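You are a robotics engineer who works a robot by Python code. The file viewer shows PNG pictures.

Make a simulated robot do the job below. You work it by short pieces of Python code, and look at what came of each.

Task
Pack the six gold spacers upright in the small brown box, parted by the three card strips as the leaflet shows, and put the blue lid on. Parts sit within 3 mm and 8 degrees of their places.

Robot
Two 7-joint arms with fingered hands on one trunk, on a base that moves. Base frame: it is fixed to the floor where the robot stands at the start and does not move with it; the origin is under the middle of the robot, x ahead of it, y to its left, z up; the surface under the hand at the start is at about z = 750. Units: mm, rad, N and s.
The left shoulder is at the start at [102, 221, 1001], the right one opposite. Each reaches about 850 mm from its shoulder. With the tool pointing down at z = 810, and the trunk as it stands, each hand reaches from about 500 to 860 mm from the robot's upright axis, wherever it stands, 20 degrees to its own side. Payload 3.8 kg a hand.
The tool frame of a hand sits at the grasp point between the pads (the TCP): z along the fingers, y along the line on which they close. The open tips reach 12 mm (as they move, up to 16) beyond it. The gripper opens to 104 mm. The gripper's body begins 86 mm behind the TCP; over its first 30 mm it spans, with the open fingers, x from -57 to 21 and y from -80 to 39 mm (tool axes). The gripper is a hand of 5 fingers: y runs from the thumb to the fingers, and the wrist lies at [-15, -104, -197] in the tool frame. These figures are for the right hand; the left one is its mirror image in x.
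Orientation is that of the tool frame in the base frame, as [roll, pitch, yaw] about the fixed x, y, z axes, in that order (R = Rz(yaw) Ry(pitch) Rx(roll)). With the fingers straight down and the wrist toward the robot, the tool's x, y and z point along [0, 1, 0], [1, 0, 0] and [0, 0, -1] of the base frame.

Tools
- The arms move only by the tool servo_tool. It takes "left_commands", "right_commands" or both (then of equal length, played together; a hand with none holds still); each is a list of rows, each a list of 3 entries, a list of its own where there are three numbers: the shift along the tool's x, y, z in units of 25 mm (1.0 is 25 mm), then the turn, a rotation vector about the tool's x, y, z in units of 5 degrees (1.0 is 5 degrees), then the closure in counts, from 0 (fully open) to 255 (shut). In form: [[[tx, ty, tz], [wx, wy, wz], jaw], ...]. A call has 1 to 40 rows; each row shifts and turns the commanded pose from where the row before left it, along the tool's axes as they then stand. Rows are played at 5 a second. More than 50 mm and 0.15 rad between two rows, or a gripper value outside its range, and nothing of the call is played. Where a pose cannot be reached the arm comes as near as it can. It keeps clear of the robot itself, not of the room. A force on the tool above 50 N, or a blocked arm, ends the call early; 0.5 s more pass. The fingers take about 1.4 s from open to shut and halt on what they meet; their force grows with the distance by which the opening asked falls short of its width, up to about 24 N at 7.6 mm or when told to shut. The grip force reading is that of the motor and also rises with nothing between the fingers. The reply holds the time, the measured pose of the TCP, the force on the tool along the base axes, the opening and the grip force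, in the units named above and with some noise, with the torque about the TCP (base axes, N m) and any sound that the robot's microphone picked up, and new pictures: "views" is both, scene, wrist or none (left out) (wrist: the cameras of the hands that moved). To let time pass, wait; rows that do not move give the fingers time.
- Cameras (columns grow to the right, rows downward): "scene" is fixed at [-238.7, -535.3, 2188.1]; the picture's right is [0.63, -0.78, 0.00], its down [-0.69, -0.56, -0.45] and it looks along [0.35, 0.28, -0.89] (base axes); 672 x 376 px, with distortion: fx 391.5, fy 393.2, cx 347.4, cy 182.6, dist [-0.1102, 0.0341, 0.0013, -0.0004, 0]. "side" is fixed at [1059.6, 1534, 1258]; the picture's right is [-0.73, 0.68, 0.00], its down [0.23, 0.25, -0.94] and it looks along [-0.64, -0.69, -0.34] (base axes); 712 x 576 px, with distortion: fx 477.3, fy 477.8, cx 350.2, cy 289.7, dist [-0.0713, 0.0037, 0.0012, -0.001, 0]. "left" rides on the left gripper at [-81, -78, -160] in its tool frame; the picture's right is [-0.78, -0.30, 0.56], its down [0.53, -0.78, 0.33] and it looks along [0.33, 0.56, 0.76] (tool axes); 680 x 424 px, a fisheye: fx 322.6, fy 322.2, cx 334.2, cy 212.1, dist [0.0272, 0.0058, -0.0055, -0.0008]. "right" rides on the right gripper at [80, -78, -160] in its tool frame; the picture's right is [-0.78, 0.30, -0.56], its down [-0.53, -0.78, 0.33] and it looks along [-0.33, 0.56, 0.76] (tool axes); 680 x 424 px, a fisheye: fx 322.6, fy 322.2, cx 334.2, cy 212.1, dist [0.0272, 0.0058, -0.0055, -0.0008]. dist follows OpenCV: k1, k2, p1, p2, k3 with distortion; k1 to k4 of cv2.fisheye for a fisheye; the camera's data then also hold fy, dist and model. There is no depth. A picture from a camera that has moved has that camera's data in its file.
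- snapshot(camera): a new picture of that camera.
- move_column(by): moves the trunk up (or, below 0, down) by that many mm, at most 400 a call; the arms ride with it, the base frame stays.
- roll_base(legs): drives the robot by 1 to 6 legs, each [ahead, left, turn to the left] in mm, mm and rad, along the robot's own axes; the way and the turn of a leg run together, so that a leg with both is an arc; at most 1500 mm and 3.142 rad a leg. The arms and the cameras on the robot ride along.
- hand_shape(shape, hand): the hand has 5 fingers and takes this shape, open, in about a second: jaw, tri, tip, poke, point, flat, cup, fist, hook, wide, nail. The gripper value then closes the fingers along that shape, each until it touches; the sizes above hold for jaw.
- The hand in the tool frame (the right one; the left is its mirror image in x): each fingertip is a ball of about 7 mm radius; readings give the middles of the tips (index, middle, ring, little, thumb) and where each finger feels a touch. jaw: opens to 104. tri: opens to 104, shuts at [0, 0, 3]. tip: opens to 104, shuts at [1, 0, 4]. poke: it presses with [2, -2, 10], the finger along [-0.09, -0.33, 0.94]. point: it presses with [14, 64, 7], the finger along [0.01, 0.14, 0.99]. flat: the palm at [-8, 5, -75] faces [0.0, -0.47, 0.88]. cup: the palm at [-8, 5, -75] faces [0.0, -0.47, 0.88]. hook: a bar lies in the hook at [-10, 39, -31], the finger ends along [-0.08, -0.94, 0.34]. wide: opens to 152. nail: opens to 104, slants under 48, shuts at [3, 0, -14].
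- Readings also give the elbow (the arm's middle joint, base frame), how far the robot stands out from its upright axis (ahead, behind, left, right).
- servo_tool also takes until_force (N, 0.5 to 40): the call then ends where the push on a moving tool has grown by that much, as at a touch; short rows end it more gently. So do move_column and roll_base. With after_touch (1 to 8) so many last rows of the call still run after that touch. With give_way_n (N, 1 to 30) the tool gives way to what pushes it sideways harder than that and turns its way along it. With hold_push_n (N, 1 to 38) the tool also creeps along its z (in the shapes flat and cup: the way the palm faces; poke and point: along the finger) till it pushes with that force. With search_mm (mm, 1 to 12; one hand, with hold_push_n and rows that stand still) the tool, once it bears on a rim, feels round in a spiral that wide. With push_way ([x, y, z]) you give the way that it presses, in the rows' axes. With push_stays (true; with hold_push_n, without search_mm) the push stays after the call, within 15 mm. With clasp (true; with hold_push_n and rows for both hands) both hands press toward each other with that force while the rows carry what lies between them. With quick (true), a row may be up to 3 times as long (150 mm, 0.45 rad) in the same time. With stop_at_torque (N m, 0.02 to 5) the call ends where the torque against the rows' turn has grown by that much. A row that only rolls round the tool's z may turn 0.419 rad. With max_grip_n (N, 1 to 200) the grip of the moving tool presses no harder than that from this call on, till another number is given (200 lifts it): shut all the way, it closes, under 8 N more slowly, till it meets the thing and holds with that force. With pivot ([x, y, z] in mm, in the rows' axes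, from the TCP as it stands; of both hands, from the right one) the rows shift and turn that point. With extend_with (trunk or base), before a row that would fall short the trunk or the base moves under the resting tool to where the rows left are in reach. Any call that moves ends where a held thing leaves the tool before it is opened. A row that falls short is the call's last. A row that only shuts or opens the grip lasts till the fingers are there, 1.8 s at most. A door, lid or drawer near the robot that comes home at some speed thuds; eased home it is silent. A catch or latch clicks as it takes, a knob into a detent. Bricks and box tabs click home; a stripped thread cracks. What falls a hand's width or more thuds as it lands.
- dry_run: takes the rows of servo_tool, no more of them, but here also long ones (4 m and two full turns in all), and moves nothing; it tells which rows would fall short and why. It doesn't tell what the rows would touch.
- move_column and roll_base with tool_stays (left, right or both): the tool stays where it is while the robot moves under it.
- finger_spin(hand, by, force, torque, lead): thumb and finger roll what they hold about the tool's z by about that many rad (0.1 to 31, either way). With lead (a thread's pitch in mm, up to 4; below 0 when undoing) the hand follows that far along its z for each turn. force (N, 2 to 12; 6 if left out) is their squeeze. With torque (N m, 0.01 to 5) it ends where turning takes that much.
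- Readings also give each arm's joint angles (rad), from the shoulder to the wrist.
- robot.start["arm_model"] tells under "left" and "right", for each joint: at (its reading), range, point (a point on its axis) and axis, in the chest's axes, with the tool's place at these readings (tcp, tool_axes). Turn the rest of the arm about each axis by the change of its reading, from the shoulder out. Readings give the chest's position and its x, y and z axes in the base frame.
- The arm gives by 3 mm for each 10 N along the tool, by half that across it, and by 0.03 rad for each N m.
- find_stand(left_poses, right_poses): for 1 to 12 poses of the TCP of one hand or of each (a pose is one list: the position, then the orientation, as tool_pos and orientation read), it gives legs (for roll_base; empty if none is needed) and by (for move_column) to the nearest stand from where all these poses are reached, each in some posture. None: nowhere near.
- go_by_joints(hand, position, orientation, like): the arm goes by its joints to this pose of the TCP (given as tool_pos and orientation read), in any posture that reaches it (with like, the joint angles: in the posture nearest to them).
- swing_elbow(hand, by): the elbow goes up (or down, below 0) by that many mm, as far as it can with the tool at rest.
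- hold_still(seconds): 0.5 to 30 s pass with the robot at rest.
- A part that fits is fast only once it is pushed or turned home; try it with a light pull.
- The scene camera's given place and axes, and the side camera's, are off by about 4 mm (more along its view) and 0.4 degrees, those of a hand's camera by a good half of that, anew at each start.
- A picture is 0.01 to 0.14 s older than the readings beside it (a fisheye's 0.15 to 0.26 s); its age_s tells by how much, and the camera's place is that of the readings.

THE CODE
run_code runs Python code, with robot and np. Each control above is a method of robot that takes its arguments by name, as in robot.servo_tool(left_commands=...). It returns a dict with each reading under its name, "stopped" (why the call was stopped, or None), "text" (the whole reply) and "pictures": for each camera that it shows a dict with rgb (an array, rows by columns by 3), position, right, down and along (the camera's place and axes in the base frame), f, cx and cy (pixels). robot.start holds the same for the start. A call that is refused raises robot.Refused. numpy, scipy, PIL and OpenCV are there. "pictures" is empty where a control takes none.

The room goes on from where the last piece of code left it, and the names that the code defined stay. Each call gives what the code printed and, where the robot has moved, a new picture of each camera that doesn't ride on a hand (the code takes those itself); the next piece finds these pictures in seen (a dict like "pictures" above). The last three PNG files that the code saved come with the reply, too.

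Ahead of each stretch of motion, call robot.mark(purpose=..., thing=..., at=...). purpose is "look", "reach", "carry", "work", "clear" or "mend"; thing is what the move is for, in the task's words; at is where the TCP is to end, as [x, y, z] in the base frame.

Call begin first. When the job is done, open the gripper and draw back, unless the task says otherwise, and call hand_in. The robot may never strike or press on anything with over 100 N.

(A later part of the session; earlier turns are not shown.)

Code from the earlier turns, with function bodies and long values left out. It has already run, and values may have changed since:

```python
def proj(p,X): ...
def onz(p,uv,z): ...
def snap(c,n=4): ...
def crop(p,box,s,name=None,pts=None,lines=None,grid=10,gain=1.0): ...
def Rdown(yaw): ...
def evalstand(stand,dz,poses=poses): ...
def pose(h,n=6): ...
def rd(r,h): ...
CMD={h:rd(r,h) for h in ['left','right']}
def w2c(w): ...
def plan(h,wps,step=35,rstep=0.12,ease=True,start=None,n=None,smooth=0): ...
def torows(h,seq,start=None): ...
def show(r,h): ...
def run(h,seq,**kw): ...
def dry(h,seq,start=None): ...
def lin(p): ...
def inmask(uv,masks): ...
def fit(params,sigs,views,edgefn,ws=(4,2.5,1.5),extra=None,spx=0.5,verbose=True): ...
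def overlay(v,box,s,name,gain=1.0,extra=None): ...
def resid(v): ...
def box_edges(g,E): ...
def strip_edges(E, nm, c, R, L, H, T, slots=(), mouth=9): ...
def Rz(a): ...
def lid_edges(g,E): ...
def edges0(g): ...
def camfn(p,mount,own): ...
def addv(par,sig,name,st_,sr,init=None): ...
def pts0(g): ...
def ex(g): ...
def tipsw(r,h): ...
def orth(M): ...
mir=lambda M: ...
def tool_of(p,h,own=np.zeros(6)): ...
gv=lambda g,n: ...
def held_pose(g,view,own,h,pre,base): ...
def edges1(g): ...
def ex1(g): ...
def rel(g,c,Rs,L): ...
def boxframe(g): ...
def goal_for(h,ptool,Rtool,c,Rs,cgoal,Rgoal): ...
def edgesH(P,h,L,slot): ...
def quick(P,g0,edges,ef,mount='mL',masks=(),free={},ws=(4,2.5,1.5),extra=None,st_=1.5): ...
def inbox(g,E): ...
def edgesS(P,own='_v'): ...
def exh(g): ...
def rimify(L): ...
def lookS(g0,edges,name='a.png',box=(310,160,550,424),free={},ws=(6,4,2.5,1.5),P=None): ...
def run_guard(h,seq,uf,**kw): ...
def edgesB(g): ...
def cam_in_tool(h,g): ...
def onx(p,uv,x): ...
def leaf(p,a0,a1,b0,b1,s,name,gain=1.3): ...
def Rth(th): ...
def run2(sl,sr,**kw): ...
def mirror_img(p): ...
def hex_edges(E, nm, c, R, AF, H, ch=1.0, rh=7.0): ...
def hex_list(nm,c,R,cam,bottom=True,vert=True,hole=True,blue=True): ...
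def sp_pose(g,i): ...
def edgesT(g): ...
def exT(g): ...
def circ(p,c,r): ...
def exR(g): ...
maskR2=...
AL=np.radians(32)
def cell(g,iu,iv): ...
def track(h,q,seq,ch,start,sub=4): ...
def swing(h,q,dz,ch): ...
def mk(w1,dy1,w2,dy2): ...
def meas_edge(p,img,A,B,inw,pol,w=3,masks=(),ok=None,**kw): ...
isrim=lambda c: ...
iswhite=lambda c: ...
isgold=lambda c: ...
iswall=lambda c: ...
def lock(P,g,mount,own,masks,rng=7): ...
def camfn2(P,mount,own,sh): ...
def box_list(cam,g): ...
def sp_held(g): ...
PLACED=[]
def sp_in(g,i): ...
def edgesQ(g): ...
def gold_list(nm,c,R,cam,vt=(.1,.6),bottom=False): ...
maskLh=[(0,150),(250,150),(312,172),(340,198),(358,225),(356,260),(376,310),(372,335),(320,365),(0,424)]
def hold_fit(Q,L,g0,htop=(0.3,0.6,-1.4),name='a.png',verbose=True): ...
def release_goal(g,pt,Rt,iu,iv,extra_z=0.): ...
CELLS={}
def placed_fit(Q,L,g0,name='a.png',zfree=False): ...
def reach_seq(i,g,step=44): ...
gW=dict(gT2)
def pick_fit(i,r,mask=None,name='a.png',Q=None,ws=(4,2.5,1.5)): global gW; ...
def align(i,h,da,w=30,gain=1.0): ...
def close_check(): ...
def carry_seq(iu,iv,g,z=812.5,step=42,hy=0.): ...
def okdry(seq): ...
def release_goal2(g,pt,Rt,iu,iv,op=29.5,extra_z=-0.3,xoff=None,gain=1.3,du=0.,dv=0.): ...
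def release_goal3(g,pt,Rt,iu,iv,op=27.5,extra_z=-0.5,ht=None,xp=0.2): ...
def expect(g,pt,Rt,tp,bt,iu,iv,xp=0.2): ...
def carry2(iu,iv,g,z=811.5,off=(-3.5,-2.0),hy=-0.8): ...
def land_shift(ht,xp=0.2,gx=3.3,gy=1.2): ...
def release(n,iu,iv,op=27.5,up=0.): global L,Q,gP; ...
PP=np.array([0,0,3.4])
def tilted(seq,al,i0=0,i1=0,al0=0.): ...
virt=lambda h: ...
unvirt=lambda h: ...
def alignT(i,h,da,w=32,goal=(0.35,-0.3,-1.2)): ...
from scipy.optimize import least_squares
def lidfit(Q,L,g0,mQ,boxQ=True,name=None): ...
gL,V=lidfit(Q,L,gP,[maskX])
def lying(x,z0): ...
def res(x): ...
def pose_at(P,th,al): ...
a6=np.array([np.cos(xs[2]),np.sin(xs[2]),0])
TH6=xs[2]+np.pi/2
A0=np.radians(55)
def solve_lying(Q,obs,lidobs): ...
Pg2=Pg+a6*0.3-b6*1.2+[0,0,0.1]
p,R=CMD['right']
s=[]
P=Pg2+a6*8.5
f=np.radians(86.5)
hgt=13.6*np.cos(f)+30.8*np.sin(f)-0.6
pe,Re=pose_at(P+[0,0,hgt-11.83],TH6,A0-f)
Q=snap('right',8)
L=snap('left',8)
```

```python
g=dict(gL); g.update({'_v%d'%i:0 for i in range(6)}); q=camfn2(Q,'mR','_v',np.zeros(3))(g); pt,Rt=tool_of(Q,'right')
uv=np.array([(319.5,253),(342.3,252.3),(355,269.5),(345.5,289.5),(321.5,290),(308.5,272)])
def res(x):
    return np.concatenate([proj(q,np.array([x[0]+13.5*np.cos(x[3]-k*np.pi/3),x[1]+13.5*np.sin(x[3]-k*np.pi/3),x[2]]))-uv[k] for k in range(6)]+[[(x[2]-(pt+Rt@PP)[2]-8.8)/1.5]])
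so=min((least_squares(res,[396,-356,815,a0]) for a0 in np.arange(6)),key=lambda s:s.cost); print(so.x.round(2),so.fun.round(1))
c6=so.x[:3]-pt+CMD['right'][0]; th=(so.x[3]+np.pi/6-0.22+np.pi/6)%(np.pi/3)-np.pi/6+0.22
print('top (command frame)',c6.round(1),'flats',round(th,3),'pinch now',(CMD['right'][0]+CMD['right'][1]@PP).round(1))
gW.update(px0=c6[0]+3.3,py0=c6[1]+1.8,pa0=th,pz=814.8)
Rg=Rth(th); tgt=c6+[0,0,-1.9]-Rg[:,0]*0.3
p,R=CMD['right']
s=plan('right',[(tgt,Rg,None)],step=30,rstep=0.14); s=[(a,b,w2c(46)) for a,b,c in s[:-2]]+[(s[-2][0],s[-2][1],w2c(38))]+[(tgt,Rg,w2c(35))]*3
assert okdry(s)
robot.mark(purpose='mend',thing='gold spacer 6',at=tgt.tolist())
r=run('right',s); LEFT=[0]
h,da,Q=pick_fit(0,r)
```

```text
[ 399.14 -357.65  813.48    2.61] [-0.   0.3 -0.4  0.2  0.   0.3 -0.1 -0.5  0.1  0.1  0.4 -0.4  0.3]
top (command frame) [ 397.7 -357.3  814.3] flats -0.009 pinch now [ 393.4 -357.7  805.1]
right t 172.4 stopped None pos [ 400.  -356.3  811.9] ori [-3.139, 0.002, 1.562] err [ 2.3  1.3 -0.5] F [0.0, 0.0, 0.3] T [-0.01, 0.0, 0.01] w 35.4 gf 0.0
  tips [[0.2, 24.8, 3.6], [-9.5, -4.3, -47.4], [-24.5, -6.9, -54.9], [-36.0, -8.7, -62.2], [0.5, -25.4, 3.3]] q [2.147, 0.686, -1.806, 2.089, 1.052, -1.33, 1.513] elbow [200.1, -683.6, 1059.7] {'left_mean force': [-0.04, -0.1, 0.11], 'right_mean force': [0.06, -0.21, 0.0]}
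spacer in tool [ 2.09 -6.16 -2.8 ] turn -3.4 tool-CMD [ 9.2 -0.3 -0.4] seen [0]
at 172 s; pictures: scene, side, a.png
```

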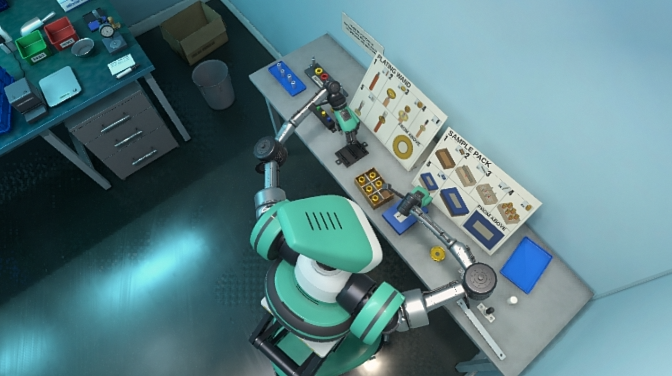

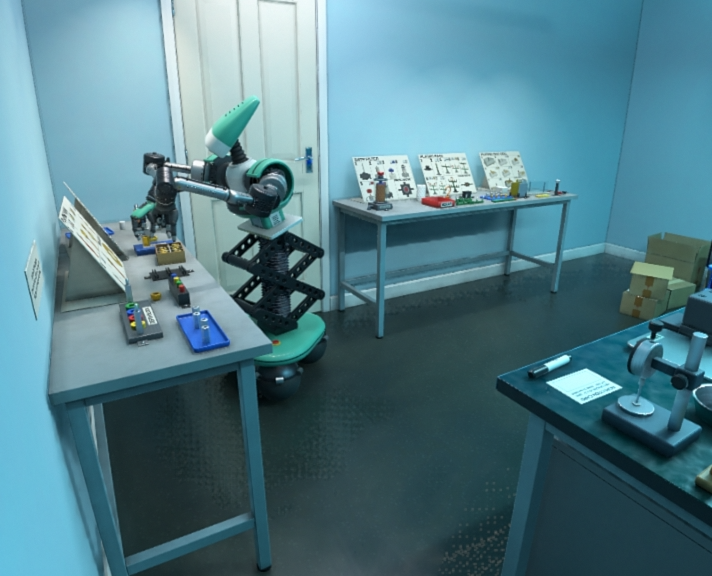

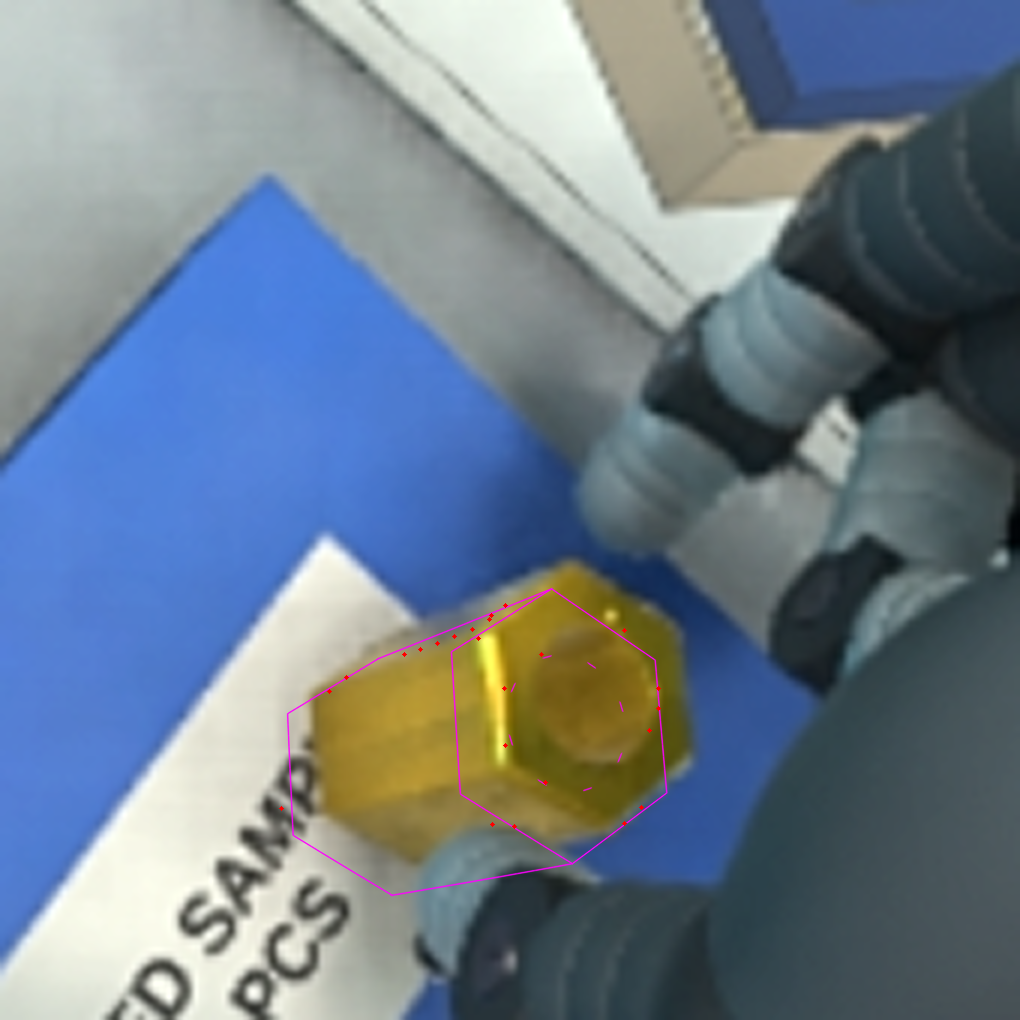

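```python
def stand_fit(Q,L,uvc,mask,name='a.png'):
    global gL
    par={k:v for k,v in gL.items() if k[0]!='q'}; sg=dict(bx=1.5,by=1.5,ba=.015,lx=2,ly=2,la=.02)
    addv(par,sg,'_v',1.5,.0015); addv(par,sg,'_w',1.5,.0015)
    shQ=lock(Q,par,'mR','_v',[mask],rng=10); shL=lock(L,par,'mL','_w',[maskLh])
    LE=[('lo_'+k,dict(pol=0)) for k in ['far','right','near','left']]
    V=[dict(p=Q,cam=camfn2(Q,'mR','_v',shQ),masks=[mask],edges=box_list(Q['position'],par)+LE),dict(p=L,cam=camfn2(L,'mL','_w',shL),masks=[maskLh],edges=box_list(L['position'],par))]
    g=fit(par,sg,V,edgesQ,ws=(4,2.5,1.5),verbose=False)
    o,Rb=boxframe(g); zt=775.7+39.08; c=Rb.T@(onz(V[0]['q'],np.array(uvc,float),zt)-o)
    g.update(qu=c[0],qv=c[1],qz=c[2],qru=0.,qrv=0.,qa=gW['pa0']-g['ba']); sg.update(qu=2,qv=2,qz=0.5,qa=.08)
    c,Rs=sp_held(g); V[0]['edges']+=gold_list('q',c,Rs,Q['position'],vt=(.1,.9),bottom=True); V[1]['edges']+=gold_list('q',c,Rs,L['position'],vt=(.1,.9),bottom=True)
    g=fit(g,sg,V,edgesQ,ws=(2.5,2,1.5))
    pt,Rt=tool_of(Q,'right',gv(g,'_v')+np.r_[shQ,0,0,0]); c,Rs=sp_held(g); h=Rt.T@(c-pt); n=Rt.T@Rs[:,0]
    print('spacer in tool',h.round(2),'turn',np.degrees(n[0]).round(1),'tool-CMD',(pt-CMD['right'][0]).round(1))
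    overlay(V[0],(230,160,400,330),6,name,1.4); overlay(V[1],(235,60,310,135),10,'b.png',1.1)
    return h,np.arcsin(n[0]),g
L=snap('left',8)
h,da,g6=stand_fit(Q,L,(587/6+229.6,695/6+159.6),maskR2)
```

```text
bx 375.1(0.8)  by -184.3(0.8)  ba -0.335(0.002)  lx 368.5(0.8)  ly -344.3(0.8)  la -0.223(0.004)  qu 78.8(0.3)  qv -152.7(0.3)  qz 16.1(0.4)  qa 0.317(0.026)
spacer in tool [ 0.19 -1.33 -2.41] turn -0.4 tool-CMD [ 3.   3.  -0.1]
at 172 s; pictures: a.png, b.png
```

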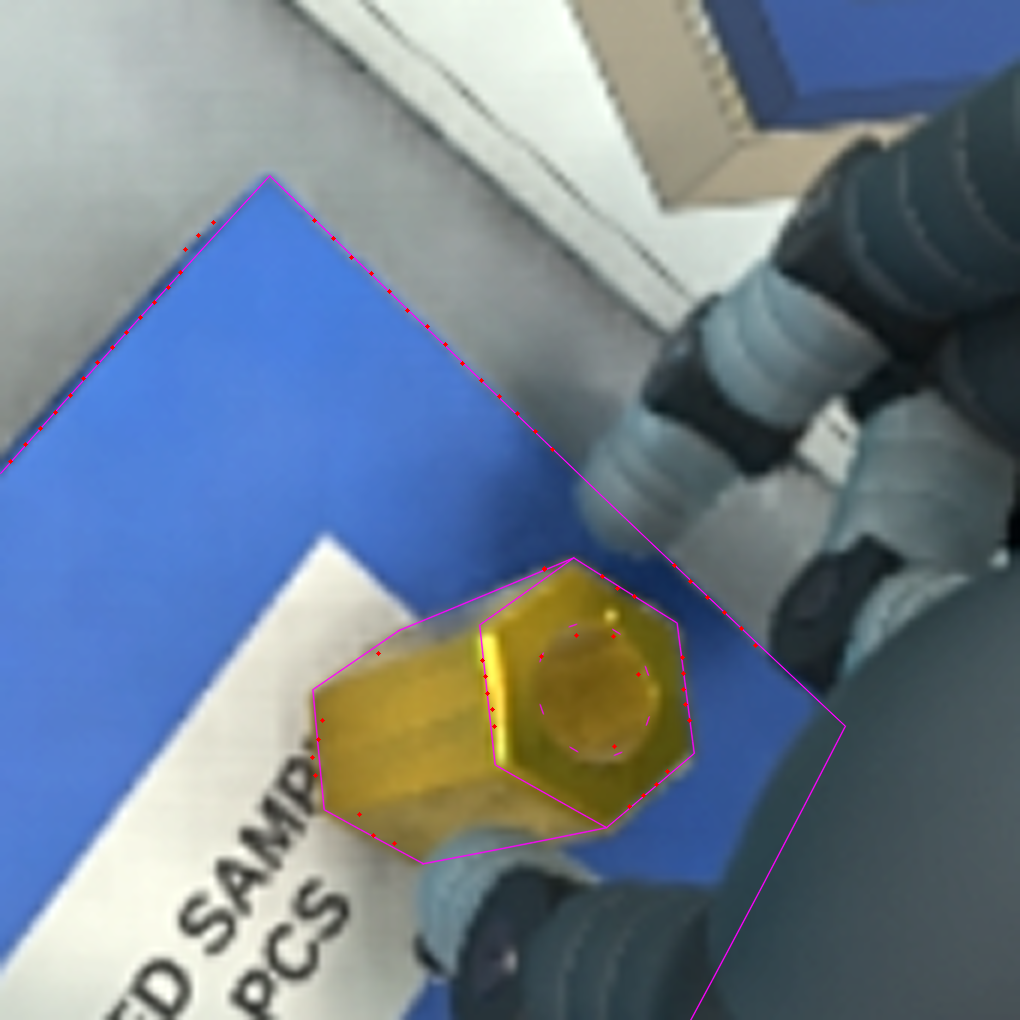

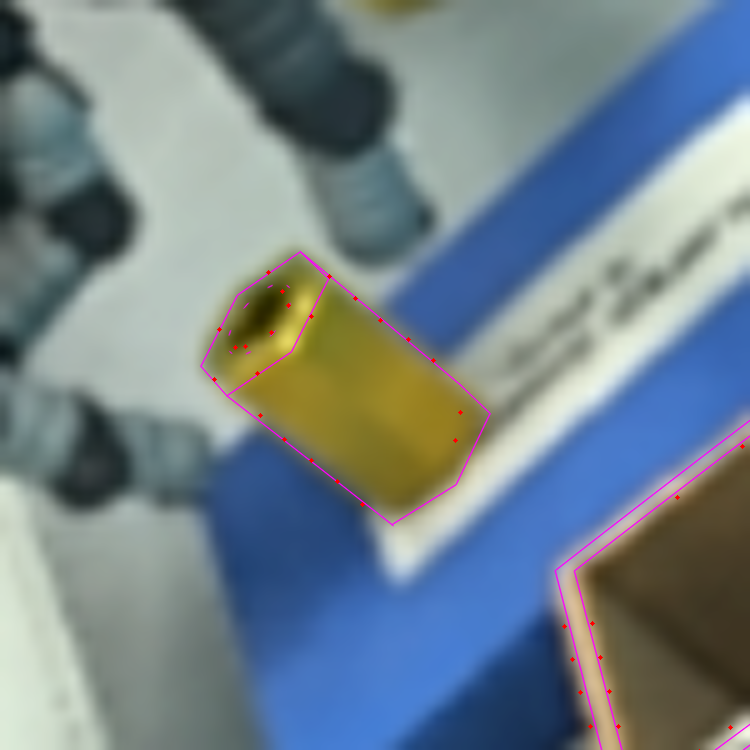

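```python
p,R=CMD['right']; r=run('right',[(p,R,255)]*3,max_grip_n=8)
assert r['right_grip_force']>6.5 and 17<r['right_gripper_width']<24
Rg=Rth(gL['ba']+AL-0.02); t=cell(gL,1,-1)*[1,1,0]+Rg[:,1]*1.0+[-3.3,-2.6,0]; t[2]=0
s=[(p+[0,0,zz],R,255) for zz in [3,11,24]]
s+=plan('right',[([p[0]-2,p[1]+15,848],None,None),(t+[0,-8,848],Rg,None),(t+[0,0,834],None,None)],step=28,smooth=0.6,start=s[-1][:2])+[(t+[0,0,zz],Rg,255) for zz in [823,814,812,812]]
assert okdry(s)
robot.mark(purpose='carry',thing='gold spacer 6',at=s[-1][0].tolist())
r=run('right',s); LEFT=[]
Q=snap('right',8); L=snap('left',8)
gH,pt,Rt,tp,bt=hold_fit(Q,L,gL,htop=(0.2,-0.9,-2.2))
```

```text
right t 174.3 stopped None pos [ 400.1 -356.3  812. ] ori [-3.139, 0.002, 1.562] err [ 2.4  1.3 -0.4] F [0.4, -0.2, -0.1] T [0.04, -0.01, 0.03] w 17.7 gf 7.6
  tips [[-0.5, 15.8, 3.8], [-8.1, -3.0, -54.5], [-24.5, -6.4, -63.3], [-36.4, -6.5, -68.0], [1.0, -17.8, 3.6]] q [2.147, 0.686, -1.805, 2.089, 1.052, -1.33, 1.511] elbow [200.1, -683.6, 1059.7] {'left_mean force': [0.04, 0.11, 0.12], 'right_mean force': [-0.11, 0.15, -0.02], 'right_touch': [[0.6, 11.3, 4.1], None, None, None, [-0.2, -13.5, 3.4]]}
right t 177.3 stopped None pos [ 380.3 -240.   810.9] ori [-3.137, -0.003, 1.772] err [ 0.9 -0.8 -1.1] F [0.4, -0.1, -1.3] T [-0.01, 0.0, 0.02] w 17.6 gf 8.2
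  tips [[-0.5, 15.8, 3.8], [-8.4, -1.2, -59.5], [-25.0, -3.9, -66.2], [-36.9, -6.1, -71.2], [1.0, -17.8, 3.6]] q [2.117, 0.368, -1.761, 1.937, 1.079, -1.286, 1.485] elbow [240.8, -597.4, 1064.0] {'right_touch': [[0.0, 10.7, 3.9], None, None, None, [-0.1, -13.0, 2.8]]}
bx 374.6(0.9)  by -184.3(0.9)  ba -0.336(0.002)  Lu 0.4(0.1)  La 0.016(0.003)  Cv -24.0(0.1)  Dv 22.7(0.1)  Ca 0.001(0.004)  Da -0.006(0.005)  qu 22.3(0.2)  qv -48.2(0.2)  qz 17.3(0.3)  qru 0.010(0.006)  qrv 0.027(0.008)  qa 0.569(0.028)  ku1 -24.8(0.1)  kv1 51.5(0.1)  ka1 0.520(0.027)  ku2 -22.5(0.1)  kv2 2.1(0.1)  ka2 0.515(0.027)  ku3 -24.5(0.1)  kv3 -45.0(0.1)  ka3 0.558(0.026)  ku4 23.1(0.1)  kv4 44.8(0.1)  ka4 0.525(0.027)  ku5 22.7(0.1)  kv5 0.4(0.1)  ka5 0.529(0.028)
top [ 22.26 -48.22  17.28] bottom [ 21.23 -47.84 -21.78] turn 32.6 in tool [ 0.26 -1.32 -3.02] tool in box [ 23.5  -47.77  14.26] tool-CMD [1.7 2.  0.9]
at 177 s; pictures: scene, side, a.png
```

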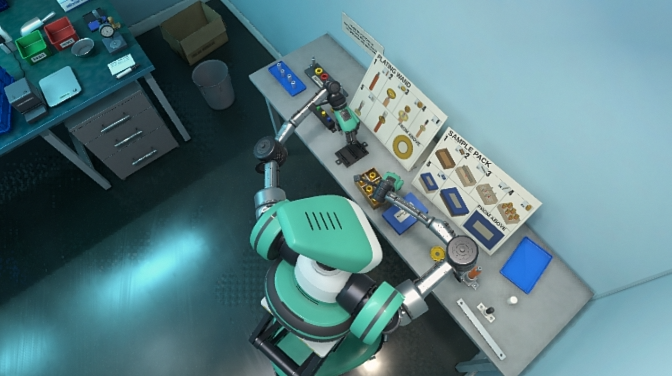

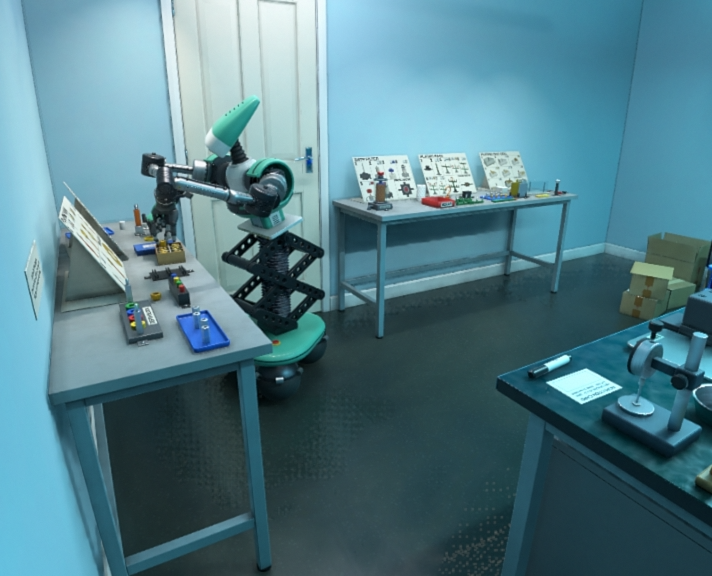

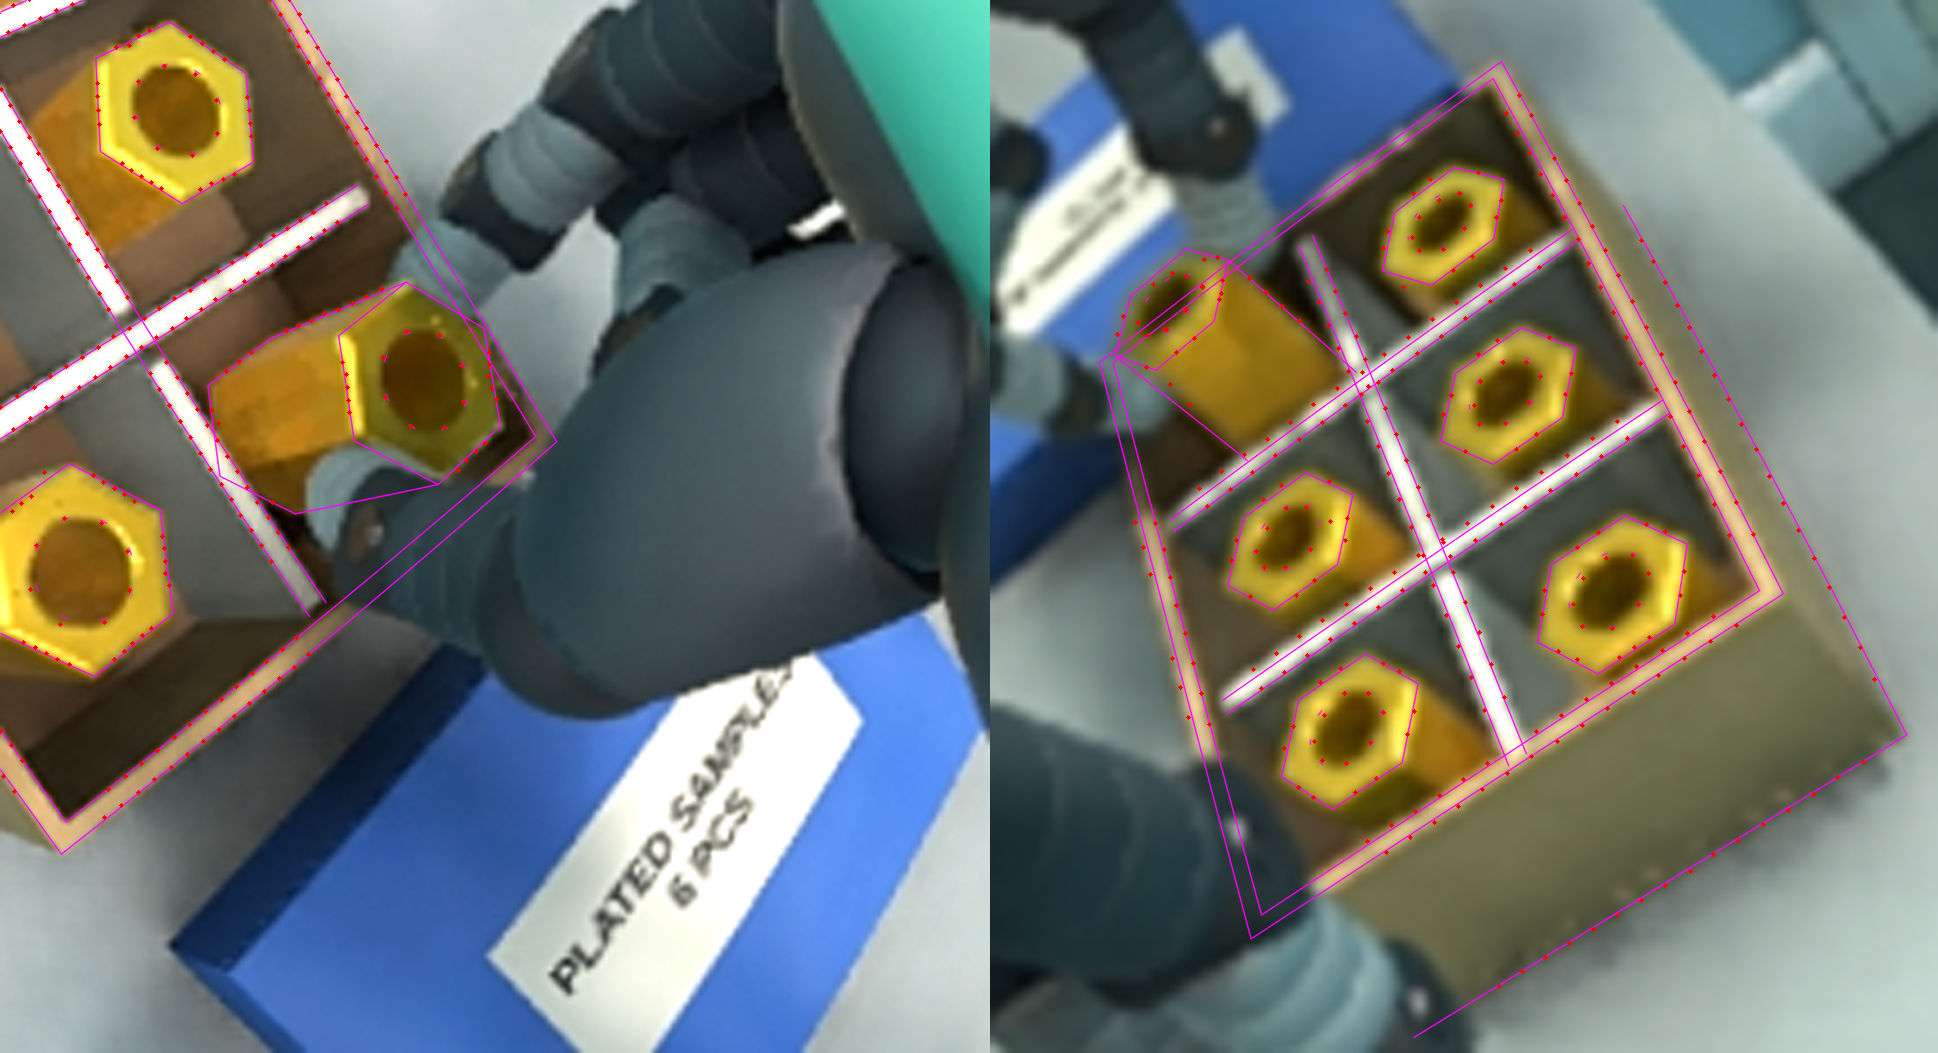

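```python
pg,Rg=release_goal3(gH,pt,Rt,1,-1,ht=(0.25,-1.3,-2.8),xp=0.45,extra_z=-1.8)
robot.mark(purpose='carry',thing='gold spacer 6',at=pg.tolist())
r=run('right',[(pg,Rg,255)]*3)
Q=snap('right',8); L=snap('left',8)
gH,pt,Rt,tp,bt=hold_fit(Q,L,gH,htop=(0.25,-1.3,-2.8)); e=expect(gH,pt,Rt,tp,bt,1,-1,xp=0.45)
```

```text
goal: top [ 23.2 -48.1  12.4] fall 14.5 shift [ 1.   0.  -4.8] rot [-0.018 -0.022  0.01 ]
right t 178.2 stopped None pos [ 382.1 -239.1  807.7] ori [3.128, 0.017, 1.764] err [1.7 0.4 0.5] F [-0.2, -0.4, -1.3] T [-0.01, -0.01, 0.0] w 17.6 gf 7.7
  tips [[-0.5, 15.8, 3.8], [-8.4, -1.2, -59.5], [-25.0, -3.9, -66.2], [-36.9, -6.1, -71.2], [1.0, -17.8, 3.6]] q [2.115, 0.354, -1.775, 1.937, 1.047, -1.3, 1.508] elbow [242.6, -597.5, 1061.7] {'left_mean force': [-0.06, 0.1, 0.13], 'right_mean force': [0.09, -0.12, -1.23], 'right_touch': [[0.3, 11.4, 4.2], None, None, None, [-0.3, -12.8, 2.4]]}
bx 374.5(0.9)  by -184.4(0.9)  ba -0.336(0.002)  Lu 0.4(0.1)  La 0.016(0.003)  Cv -23.9(0.1)  Dv 22.7(0.1)  Ca 0.002(0.004)  Da -0.006(0.005)  qu 24.2(0.3)  qv -47.0(0.2)  qz 12.2(0.3)  qru 0.002(0.006)  qrv -0.003(0.008)  qa 0.555(0.026)  ku1 -24.7(0.1)  kv1 51.5(0.1)  ka1 0.521(0.026)  ku2 -22.4(0.1)  kv2 2.1(0.1)  ka2 0.499(0.029)  ku3 -24.6(0.1)  kv3 -45.1(0.1)  ka3 0.527(0.027)  ku4 23.0(0.1)  kv4 44.9(0.1)  ka4 0.529(0.029)  ku5 22.7(0.1)  kv5 0.4(0.1)  ka5 0.540(0.028)
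top [ 24.23 -47.02  12.22] bottom [ 24.37 -46.94 -26.86] turn 31.8 in tool [ 0.38 -1.2  -3.07] tool in box [ 25.53 -46.77   9.17] tool-CMD [2.8 2.5 0.6]
expected landing off [1.1 0.5]
at 178 s; pictures: scene, side, a.png
```

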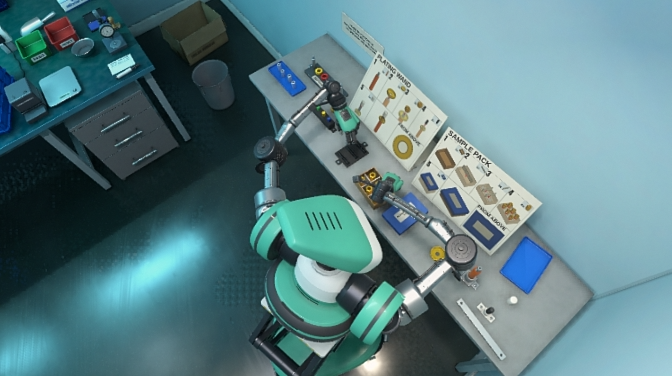

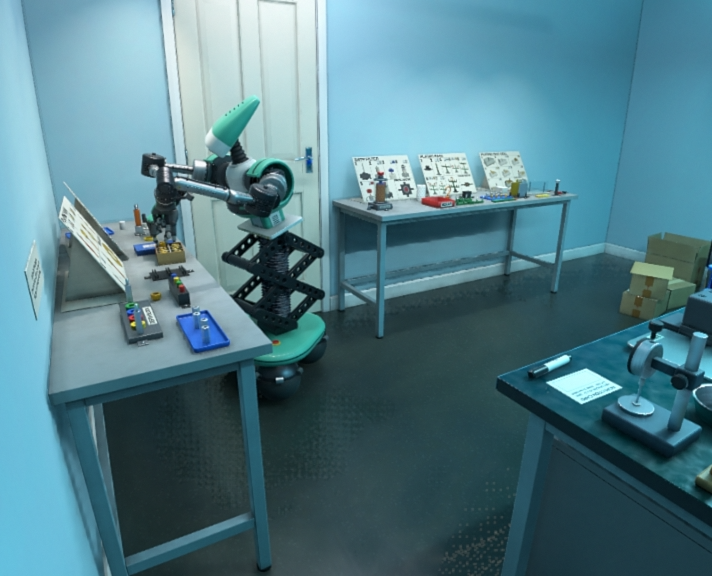

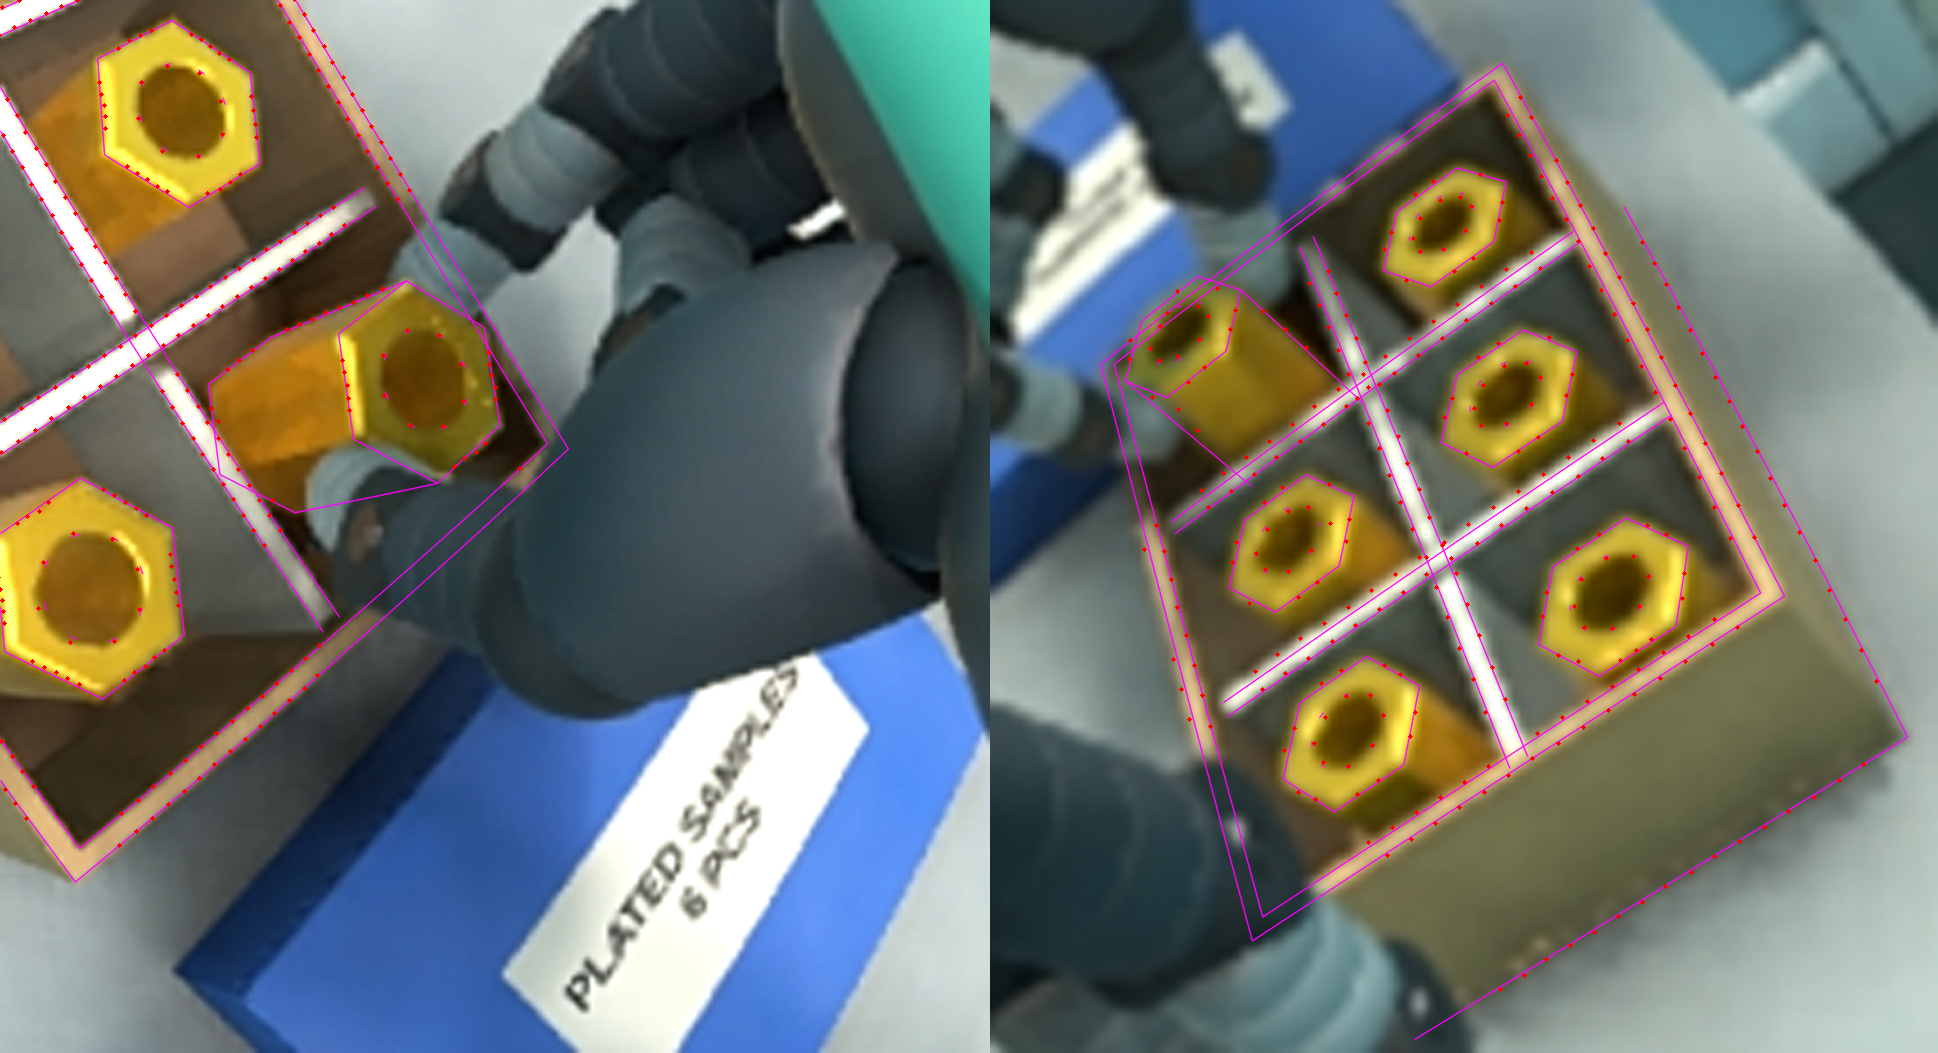

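```python
o,Rb=boxframe(gH); p,R=CMD['right']; pg=p+Rb@np.array([-1.1,-0.6,0])
robot.mark(purpose='carry',thing='gold spacer 6',at=pg.tolist())
r=run('right',[(pg,R,255)]*2)
Q=snap('right',8); L=snap('left',8)
gH,pt,Rt,tp,bt=hold_fit(Q,L,gH,htop=(0.25,-1.3,-2.8)); e=expect(gH,pt,Rt,tp,bt,1,-1,xp=0.45)
if np.linalg.norm(e)<1.1: release(6,1,-1,up=1.5)
```

```text
right t 178.7 stopped None pos [ 380.4 -239.5  809.1] ori [3.128, 0.017, 1.764] err [1.2 0.2 1.9] F [0.0, -1.1, -0.6] T [-0.01, -0.02, 0.0] w 17.5 gf 8.3
  tips [[-0.5, 15.8, 3.8], [-8.4, -1.2, -59.5], [-25.0, -3.9, -66.2], [-36.9, -6.1, -71.2], [0.7, -18.3, 3.1]] q [2.117, 0.356, -1.775, 1.944, 1.047, -1.304, 1.513] elbow [241.4, -593.4, 1064.0] {'right_touch': [[0.2, 11.0, 3.5], None, None, None, [1.1, -13.2, 2.5]]}
bx 374.3(0.9)  by -184.5(0.9)  ba -0.336(0.002)  Lu 0.4(0.1)  La 0.016(0.003)  Cv -23.9(0.1)  Dv 22.7(0.1)  Ca 0.001(0.004)  Da -0.006(0.004)  qu 23.6(0.3)  qv -47.0(0.2)  qz 12.0(0.4)  qru 0.010(0.006)  qrv -0.015(0.009)  qa 0.556(0.027)  ku1 -24.7(0.1)  kv1 51.6(0.1)  ka1 0.550(0.025)  ku2 -22.4(0.1)  kv2 2.1(0.1)  ka2 0.492(0.027)  ku3 -24.6(0.1)  kv3 -45.1(0.1)  ka3 0.524(0.027)  ku4 23.1(0.1)  kv4 44.9(0.1)  ka4 0.523(0.029)  ku5 22.8(0.1)  kv5 0.4(0.1)  ka5 0.534(0.027)
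top [ 23.63 -47.04  12.04] bottom [ 24.23 -46.66 -27.04] turn 31.8 in tool [ 0.48 -1.29 -2.93] tool in box [ 25.05 -46.82   9.13] tool-CMD [3.3 2.7 0.6]
expected landing off [1.1 0.5]
at 179 s; pictures: scene, side, a.png
```

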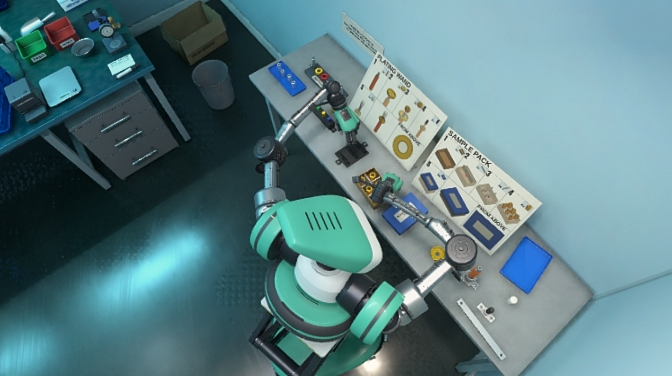

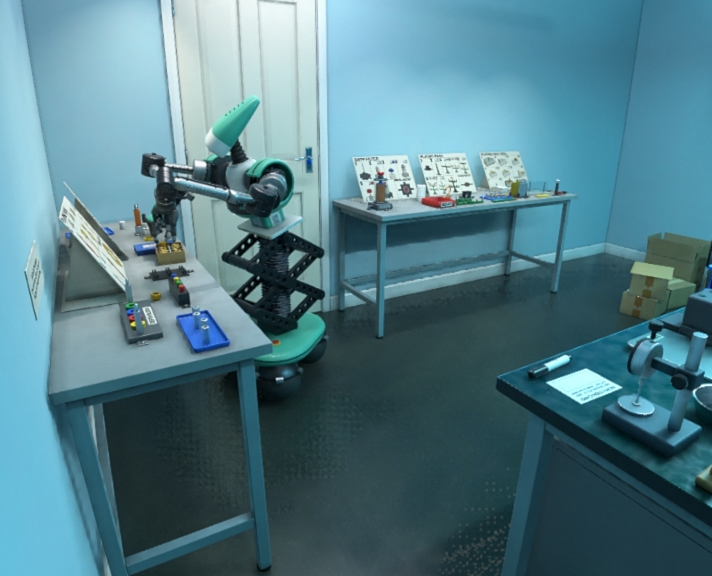

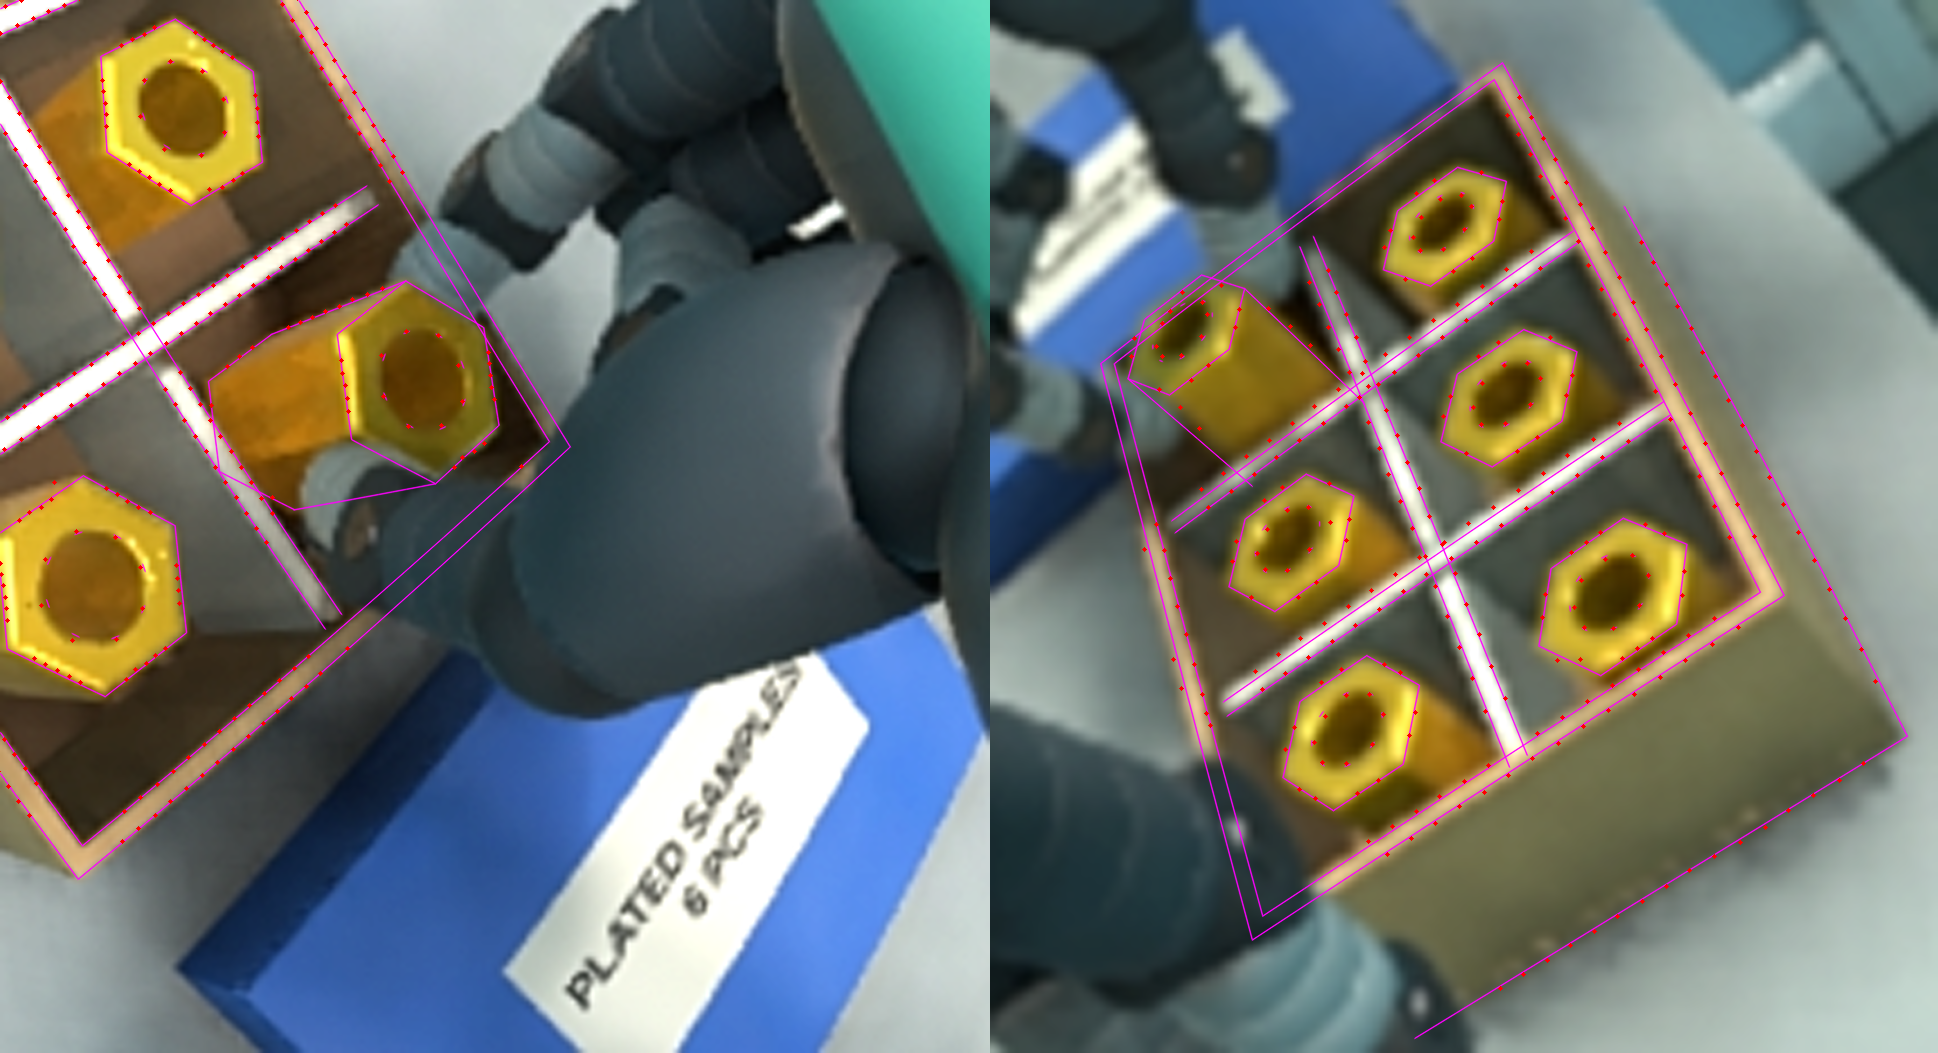

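```python
p,R=CMD['right']; o,Rb=boxframe(gH); d=Rb@np.array([0,-0.7,0]); op=27.5; up=1.5; n,iu,iv=6,1,-1
robot.mark(purpose='clear',thing='gold spacer 6',at=(p+d+[0,0,30]).tolist())
r=run('right',[(p+d+[0,0,up],R,w2c(op)),(p+d+[0,0,up*1.3],R,w2c(op)),(p+d+[0,0,5+up],R,w2c(op)),(p+d+[0,0,15+up],R,w2c(27.5)),(p+d+[0,0,30+up],R,w2c(27.5))])
PLACED.append(n); CELLS[n]=(iu,iv)
g=dict(gH); g.update({'ku%d'%n:23.6*iu,'kv%d'%n:47.*iv,'ka%d'%n:np.radians(30)})
Q=snap('right',8); L=snap('left',8)
gP=placed_fit(Q,L,g)
```

```text
right t 180.2 stopped None pos [ 381.7 -239.8  838. ] ori [3.128, 0.017, 1.764] err [ 2.8  0.5 -0.7] F [-0.3, 0.0, 1.0] T [0.0, -0.03, -0.01] w 25.2 gf 0.1
  tips [[-0.5, 20.4, 4.7], [-8.3, -2.8, -49.8], [-25.2, -7.1, -56.6], [-35.7, -8.0, -63.0], [-0.2, -22.4, 4.1]] q [2.15, 0.365, -1.721, 1.936, 1.11, -1.339, 1.466] elbow [236.7, -595.8, 1072.1] {}
bx 374.1(0.9)  by -184.6(0.9)  ba -0.337(0.002)  Lu 0.4(0.1)  La 0.016(0.003)  Cv -23.9(0.1)  Dv 22.7(0.1)  Ca 0.002(0.005)  Da -0.006(0.005)  ku1 -24.8(0.1)  kv1 51.6(0.1)  ka1 0.512(0.035)  ku2 -22.4(0.1)  kv2 1.9(0.1)  ka2 0.563(0.028)  ku3 -24.5(0.1)  kv3 -45.0(0.1)  ka3 0.547(0.035)  ku4 23.0(0.2)  kv4 44.9(0.1)  ka4 0.530(0.037)  ku5 22.7(0.1)  kv5 0.4(0.1)  ka5 0.521(0.040)  ku6 20.5(0.2)  kv6 -48.3(0.2)  ka6 0.547(0.043)
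1 (-1, 1) off -1.2 4.6 turn -0.7
2 (-1, 0) off 1.2 1.9 turn 2.2
3 (-1, -1) off -0.9 2.0 turn 1.4
4 (1, 1) off -0.6 -2.1 turn 0.3
5 (1, 0) off -0.9 0.4 turn -0.2
6 (1, -1) off -3.1 -1.3 turn 1.3
at 180 s; pictures: scene, side, a.png
```

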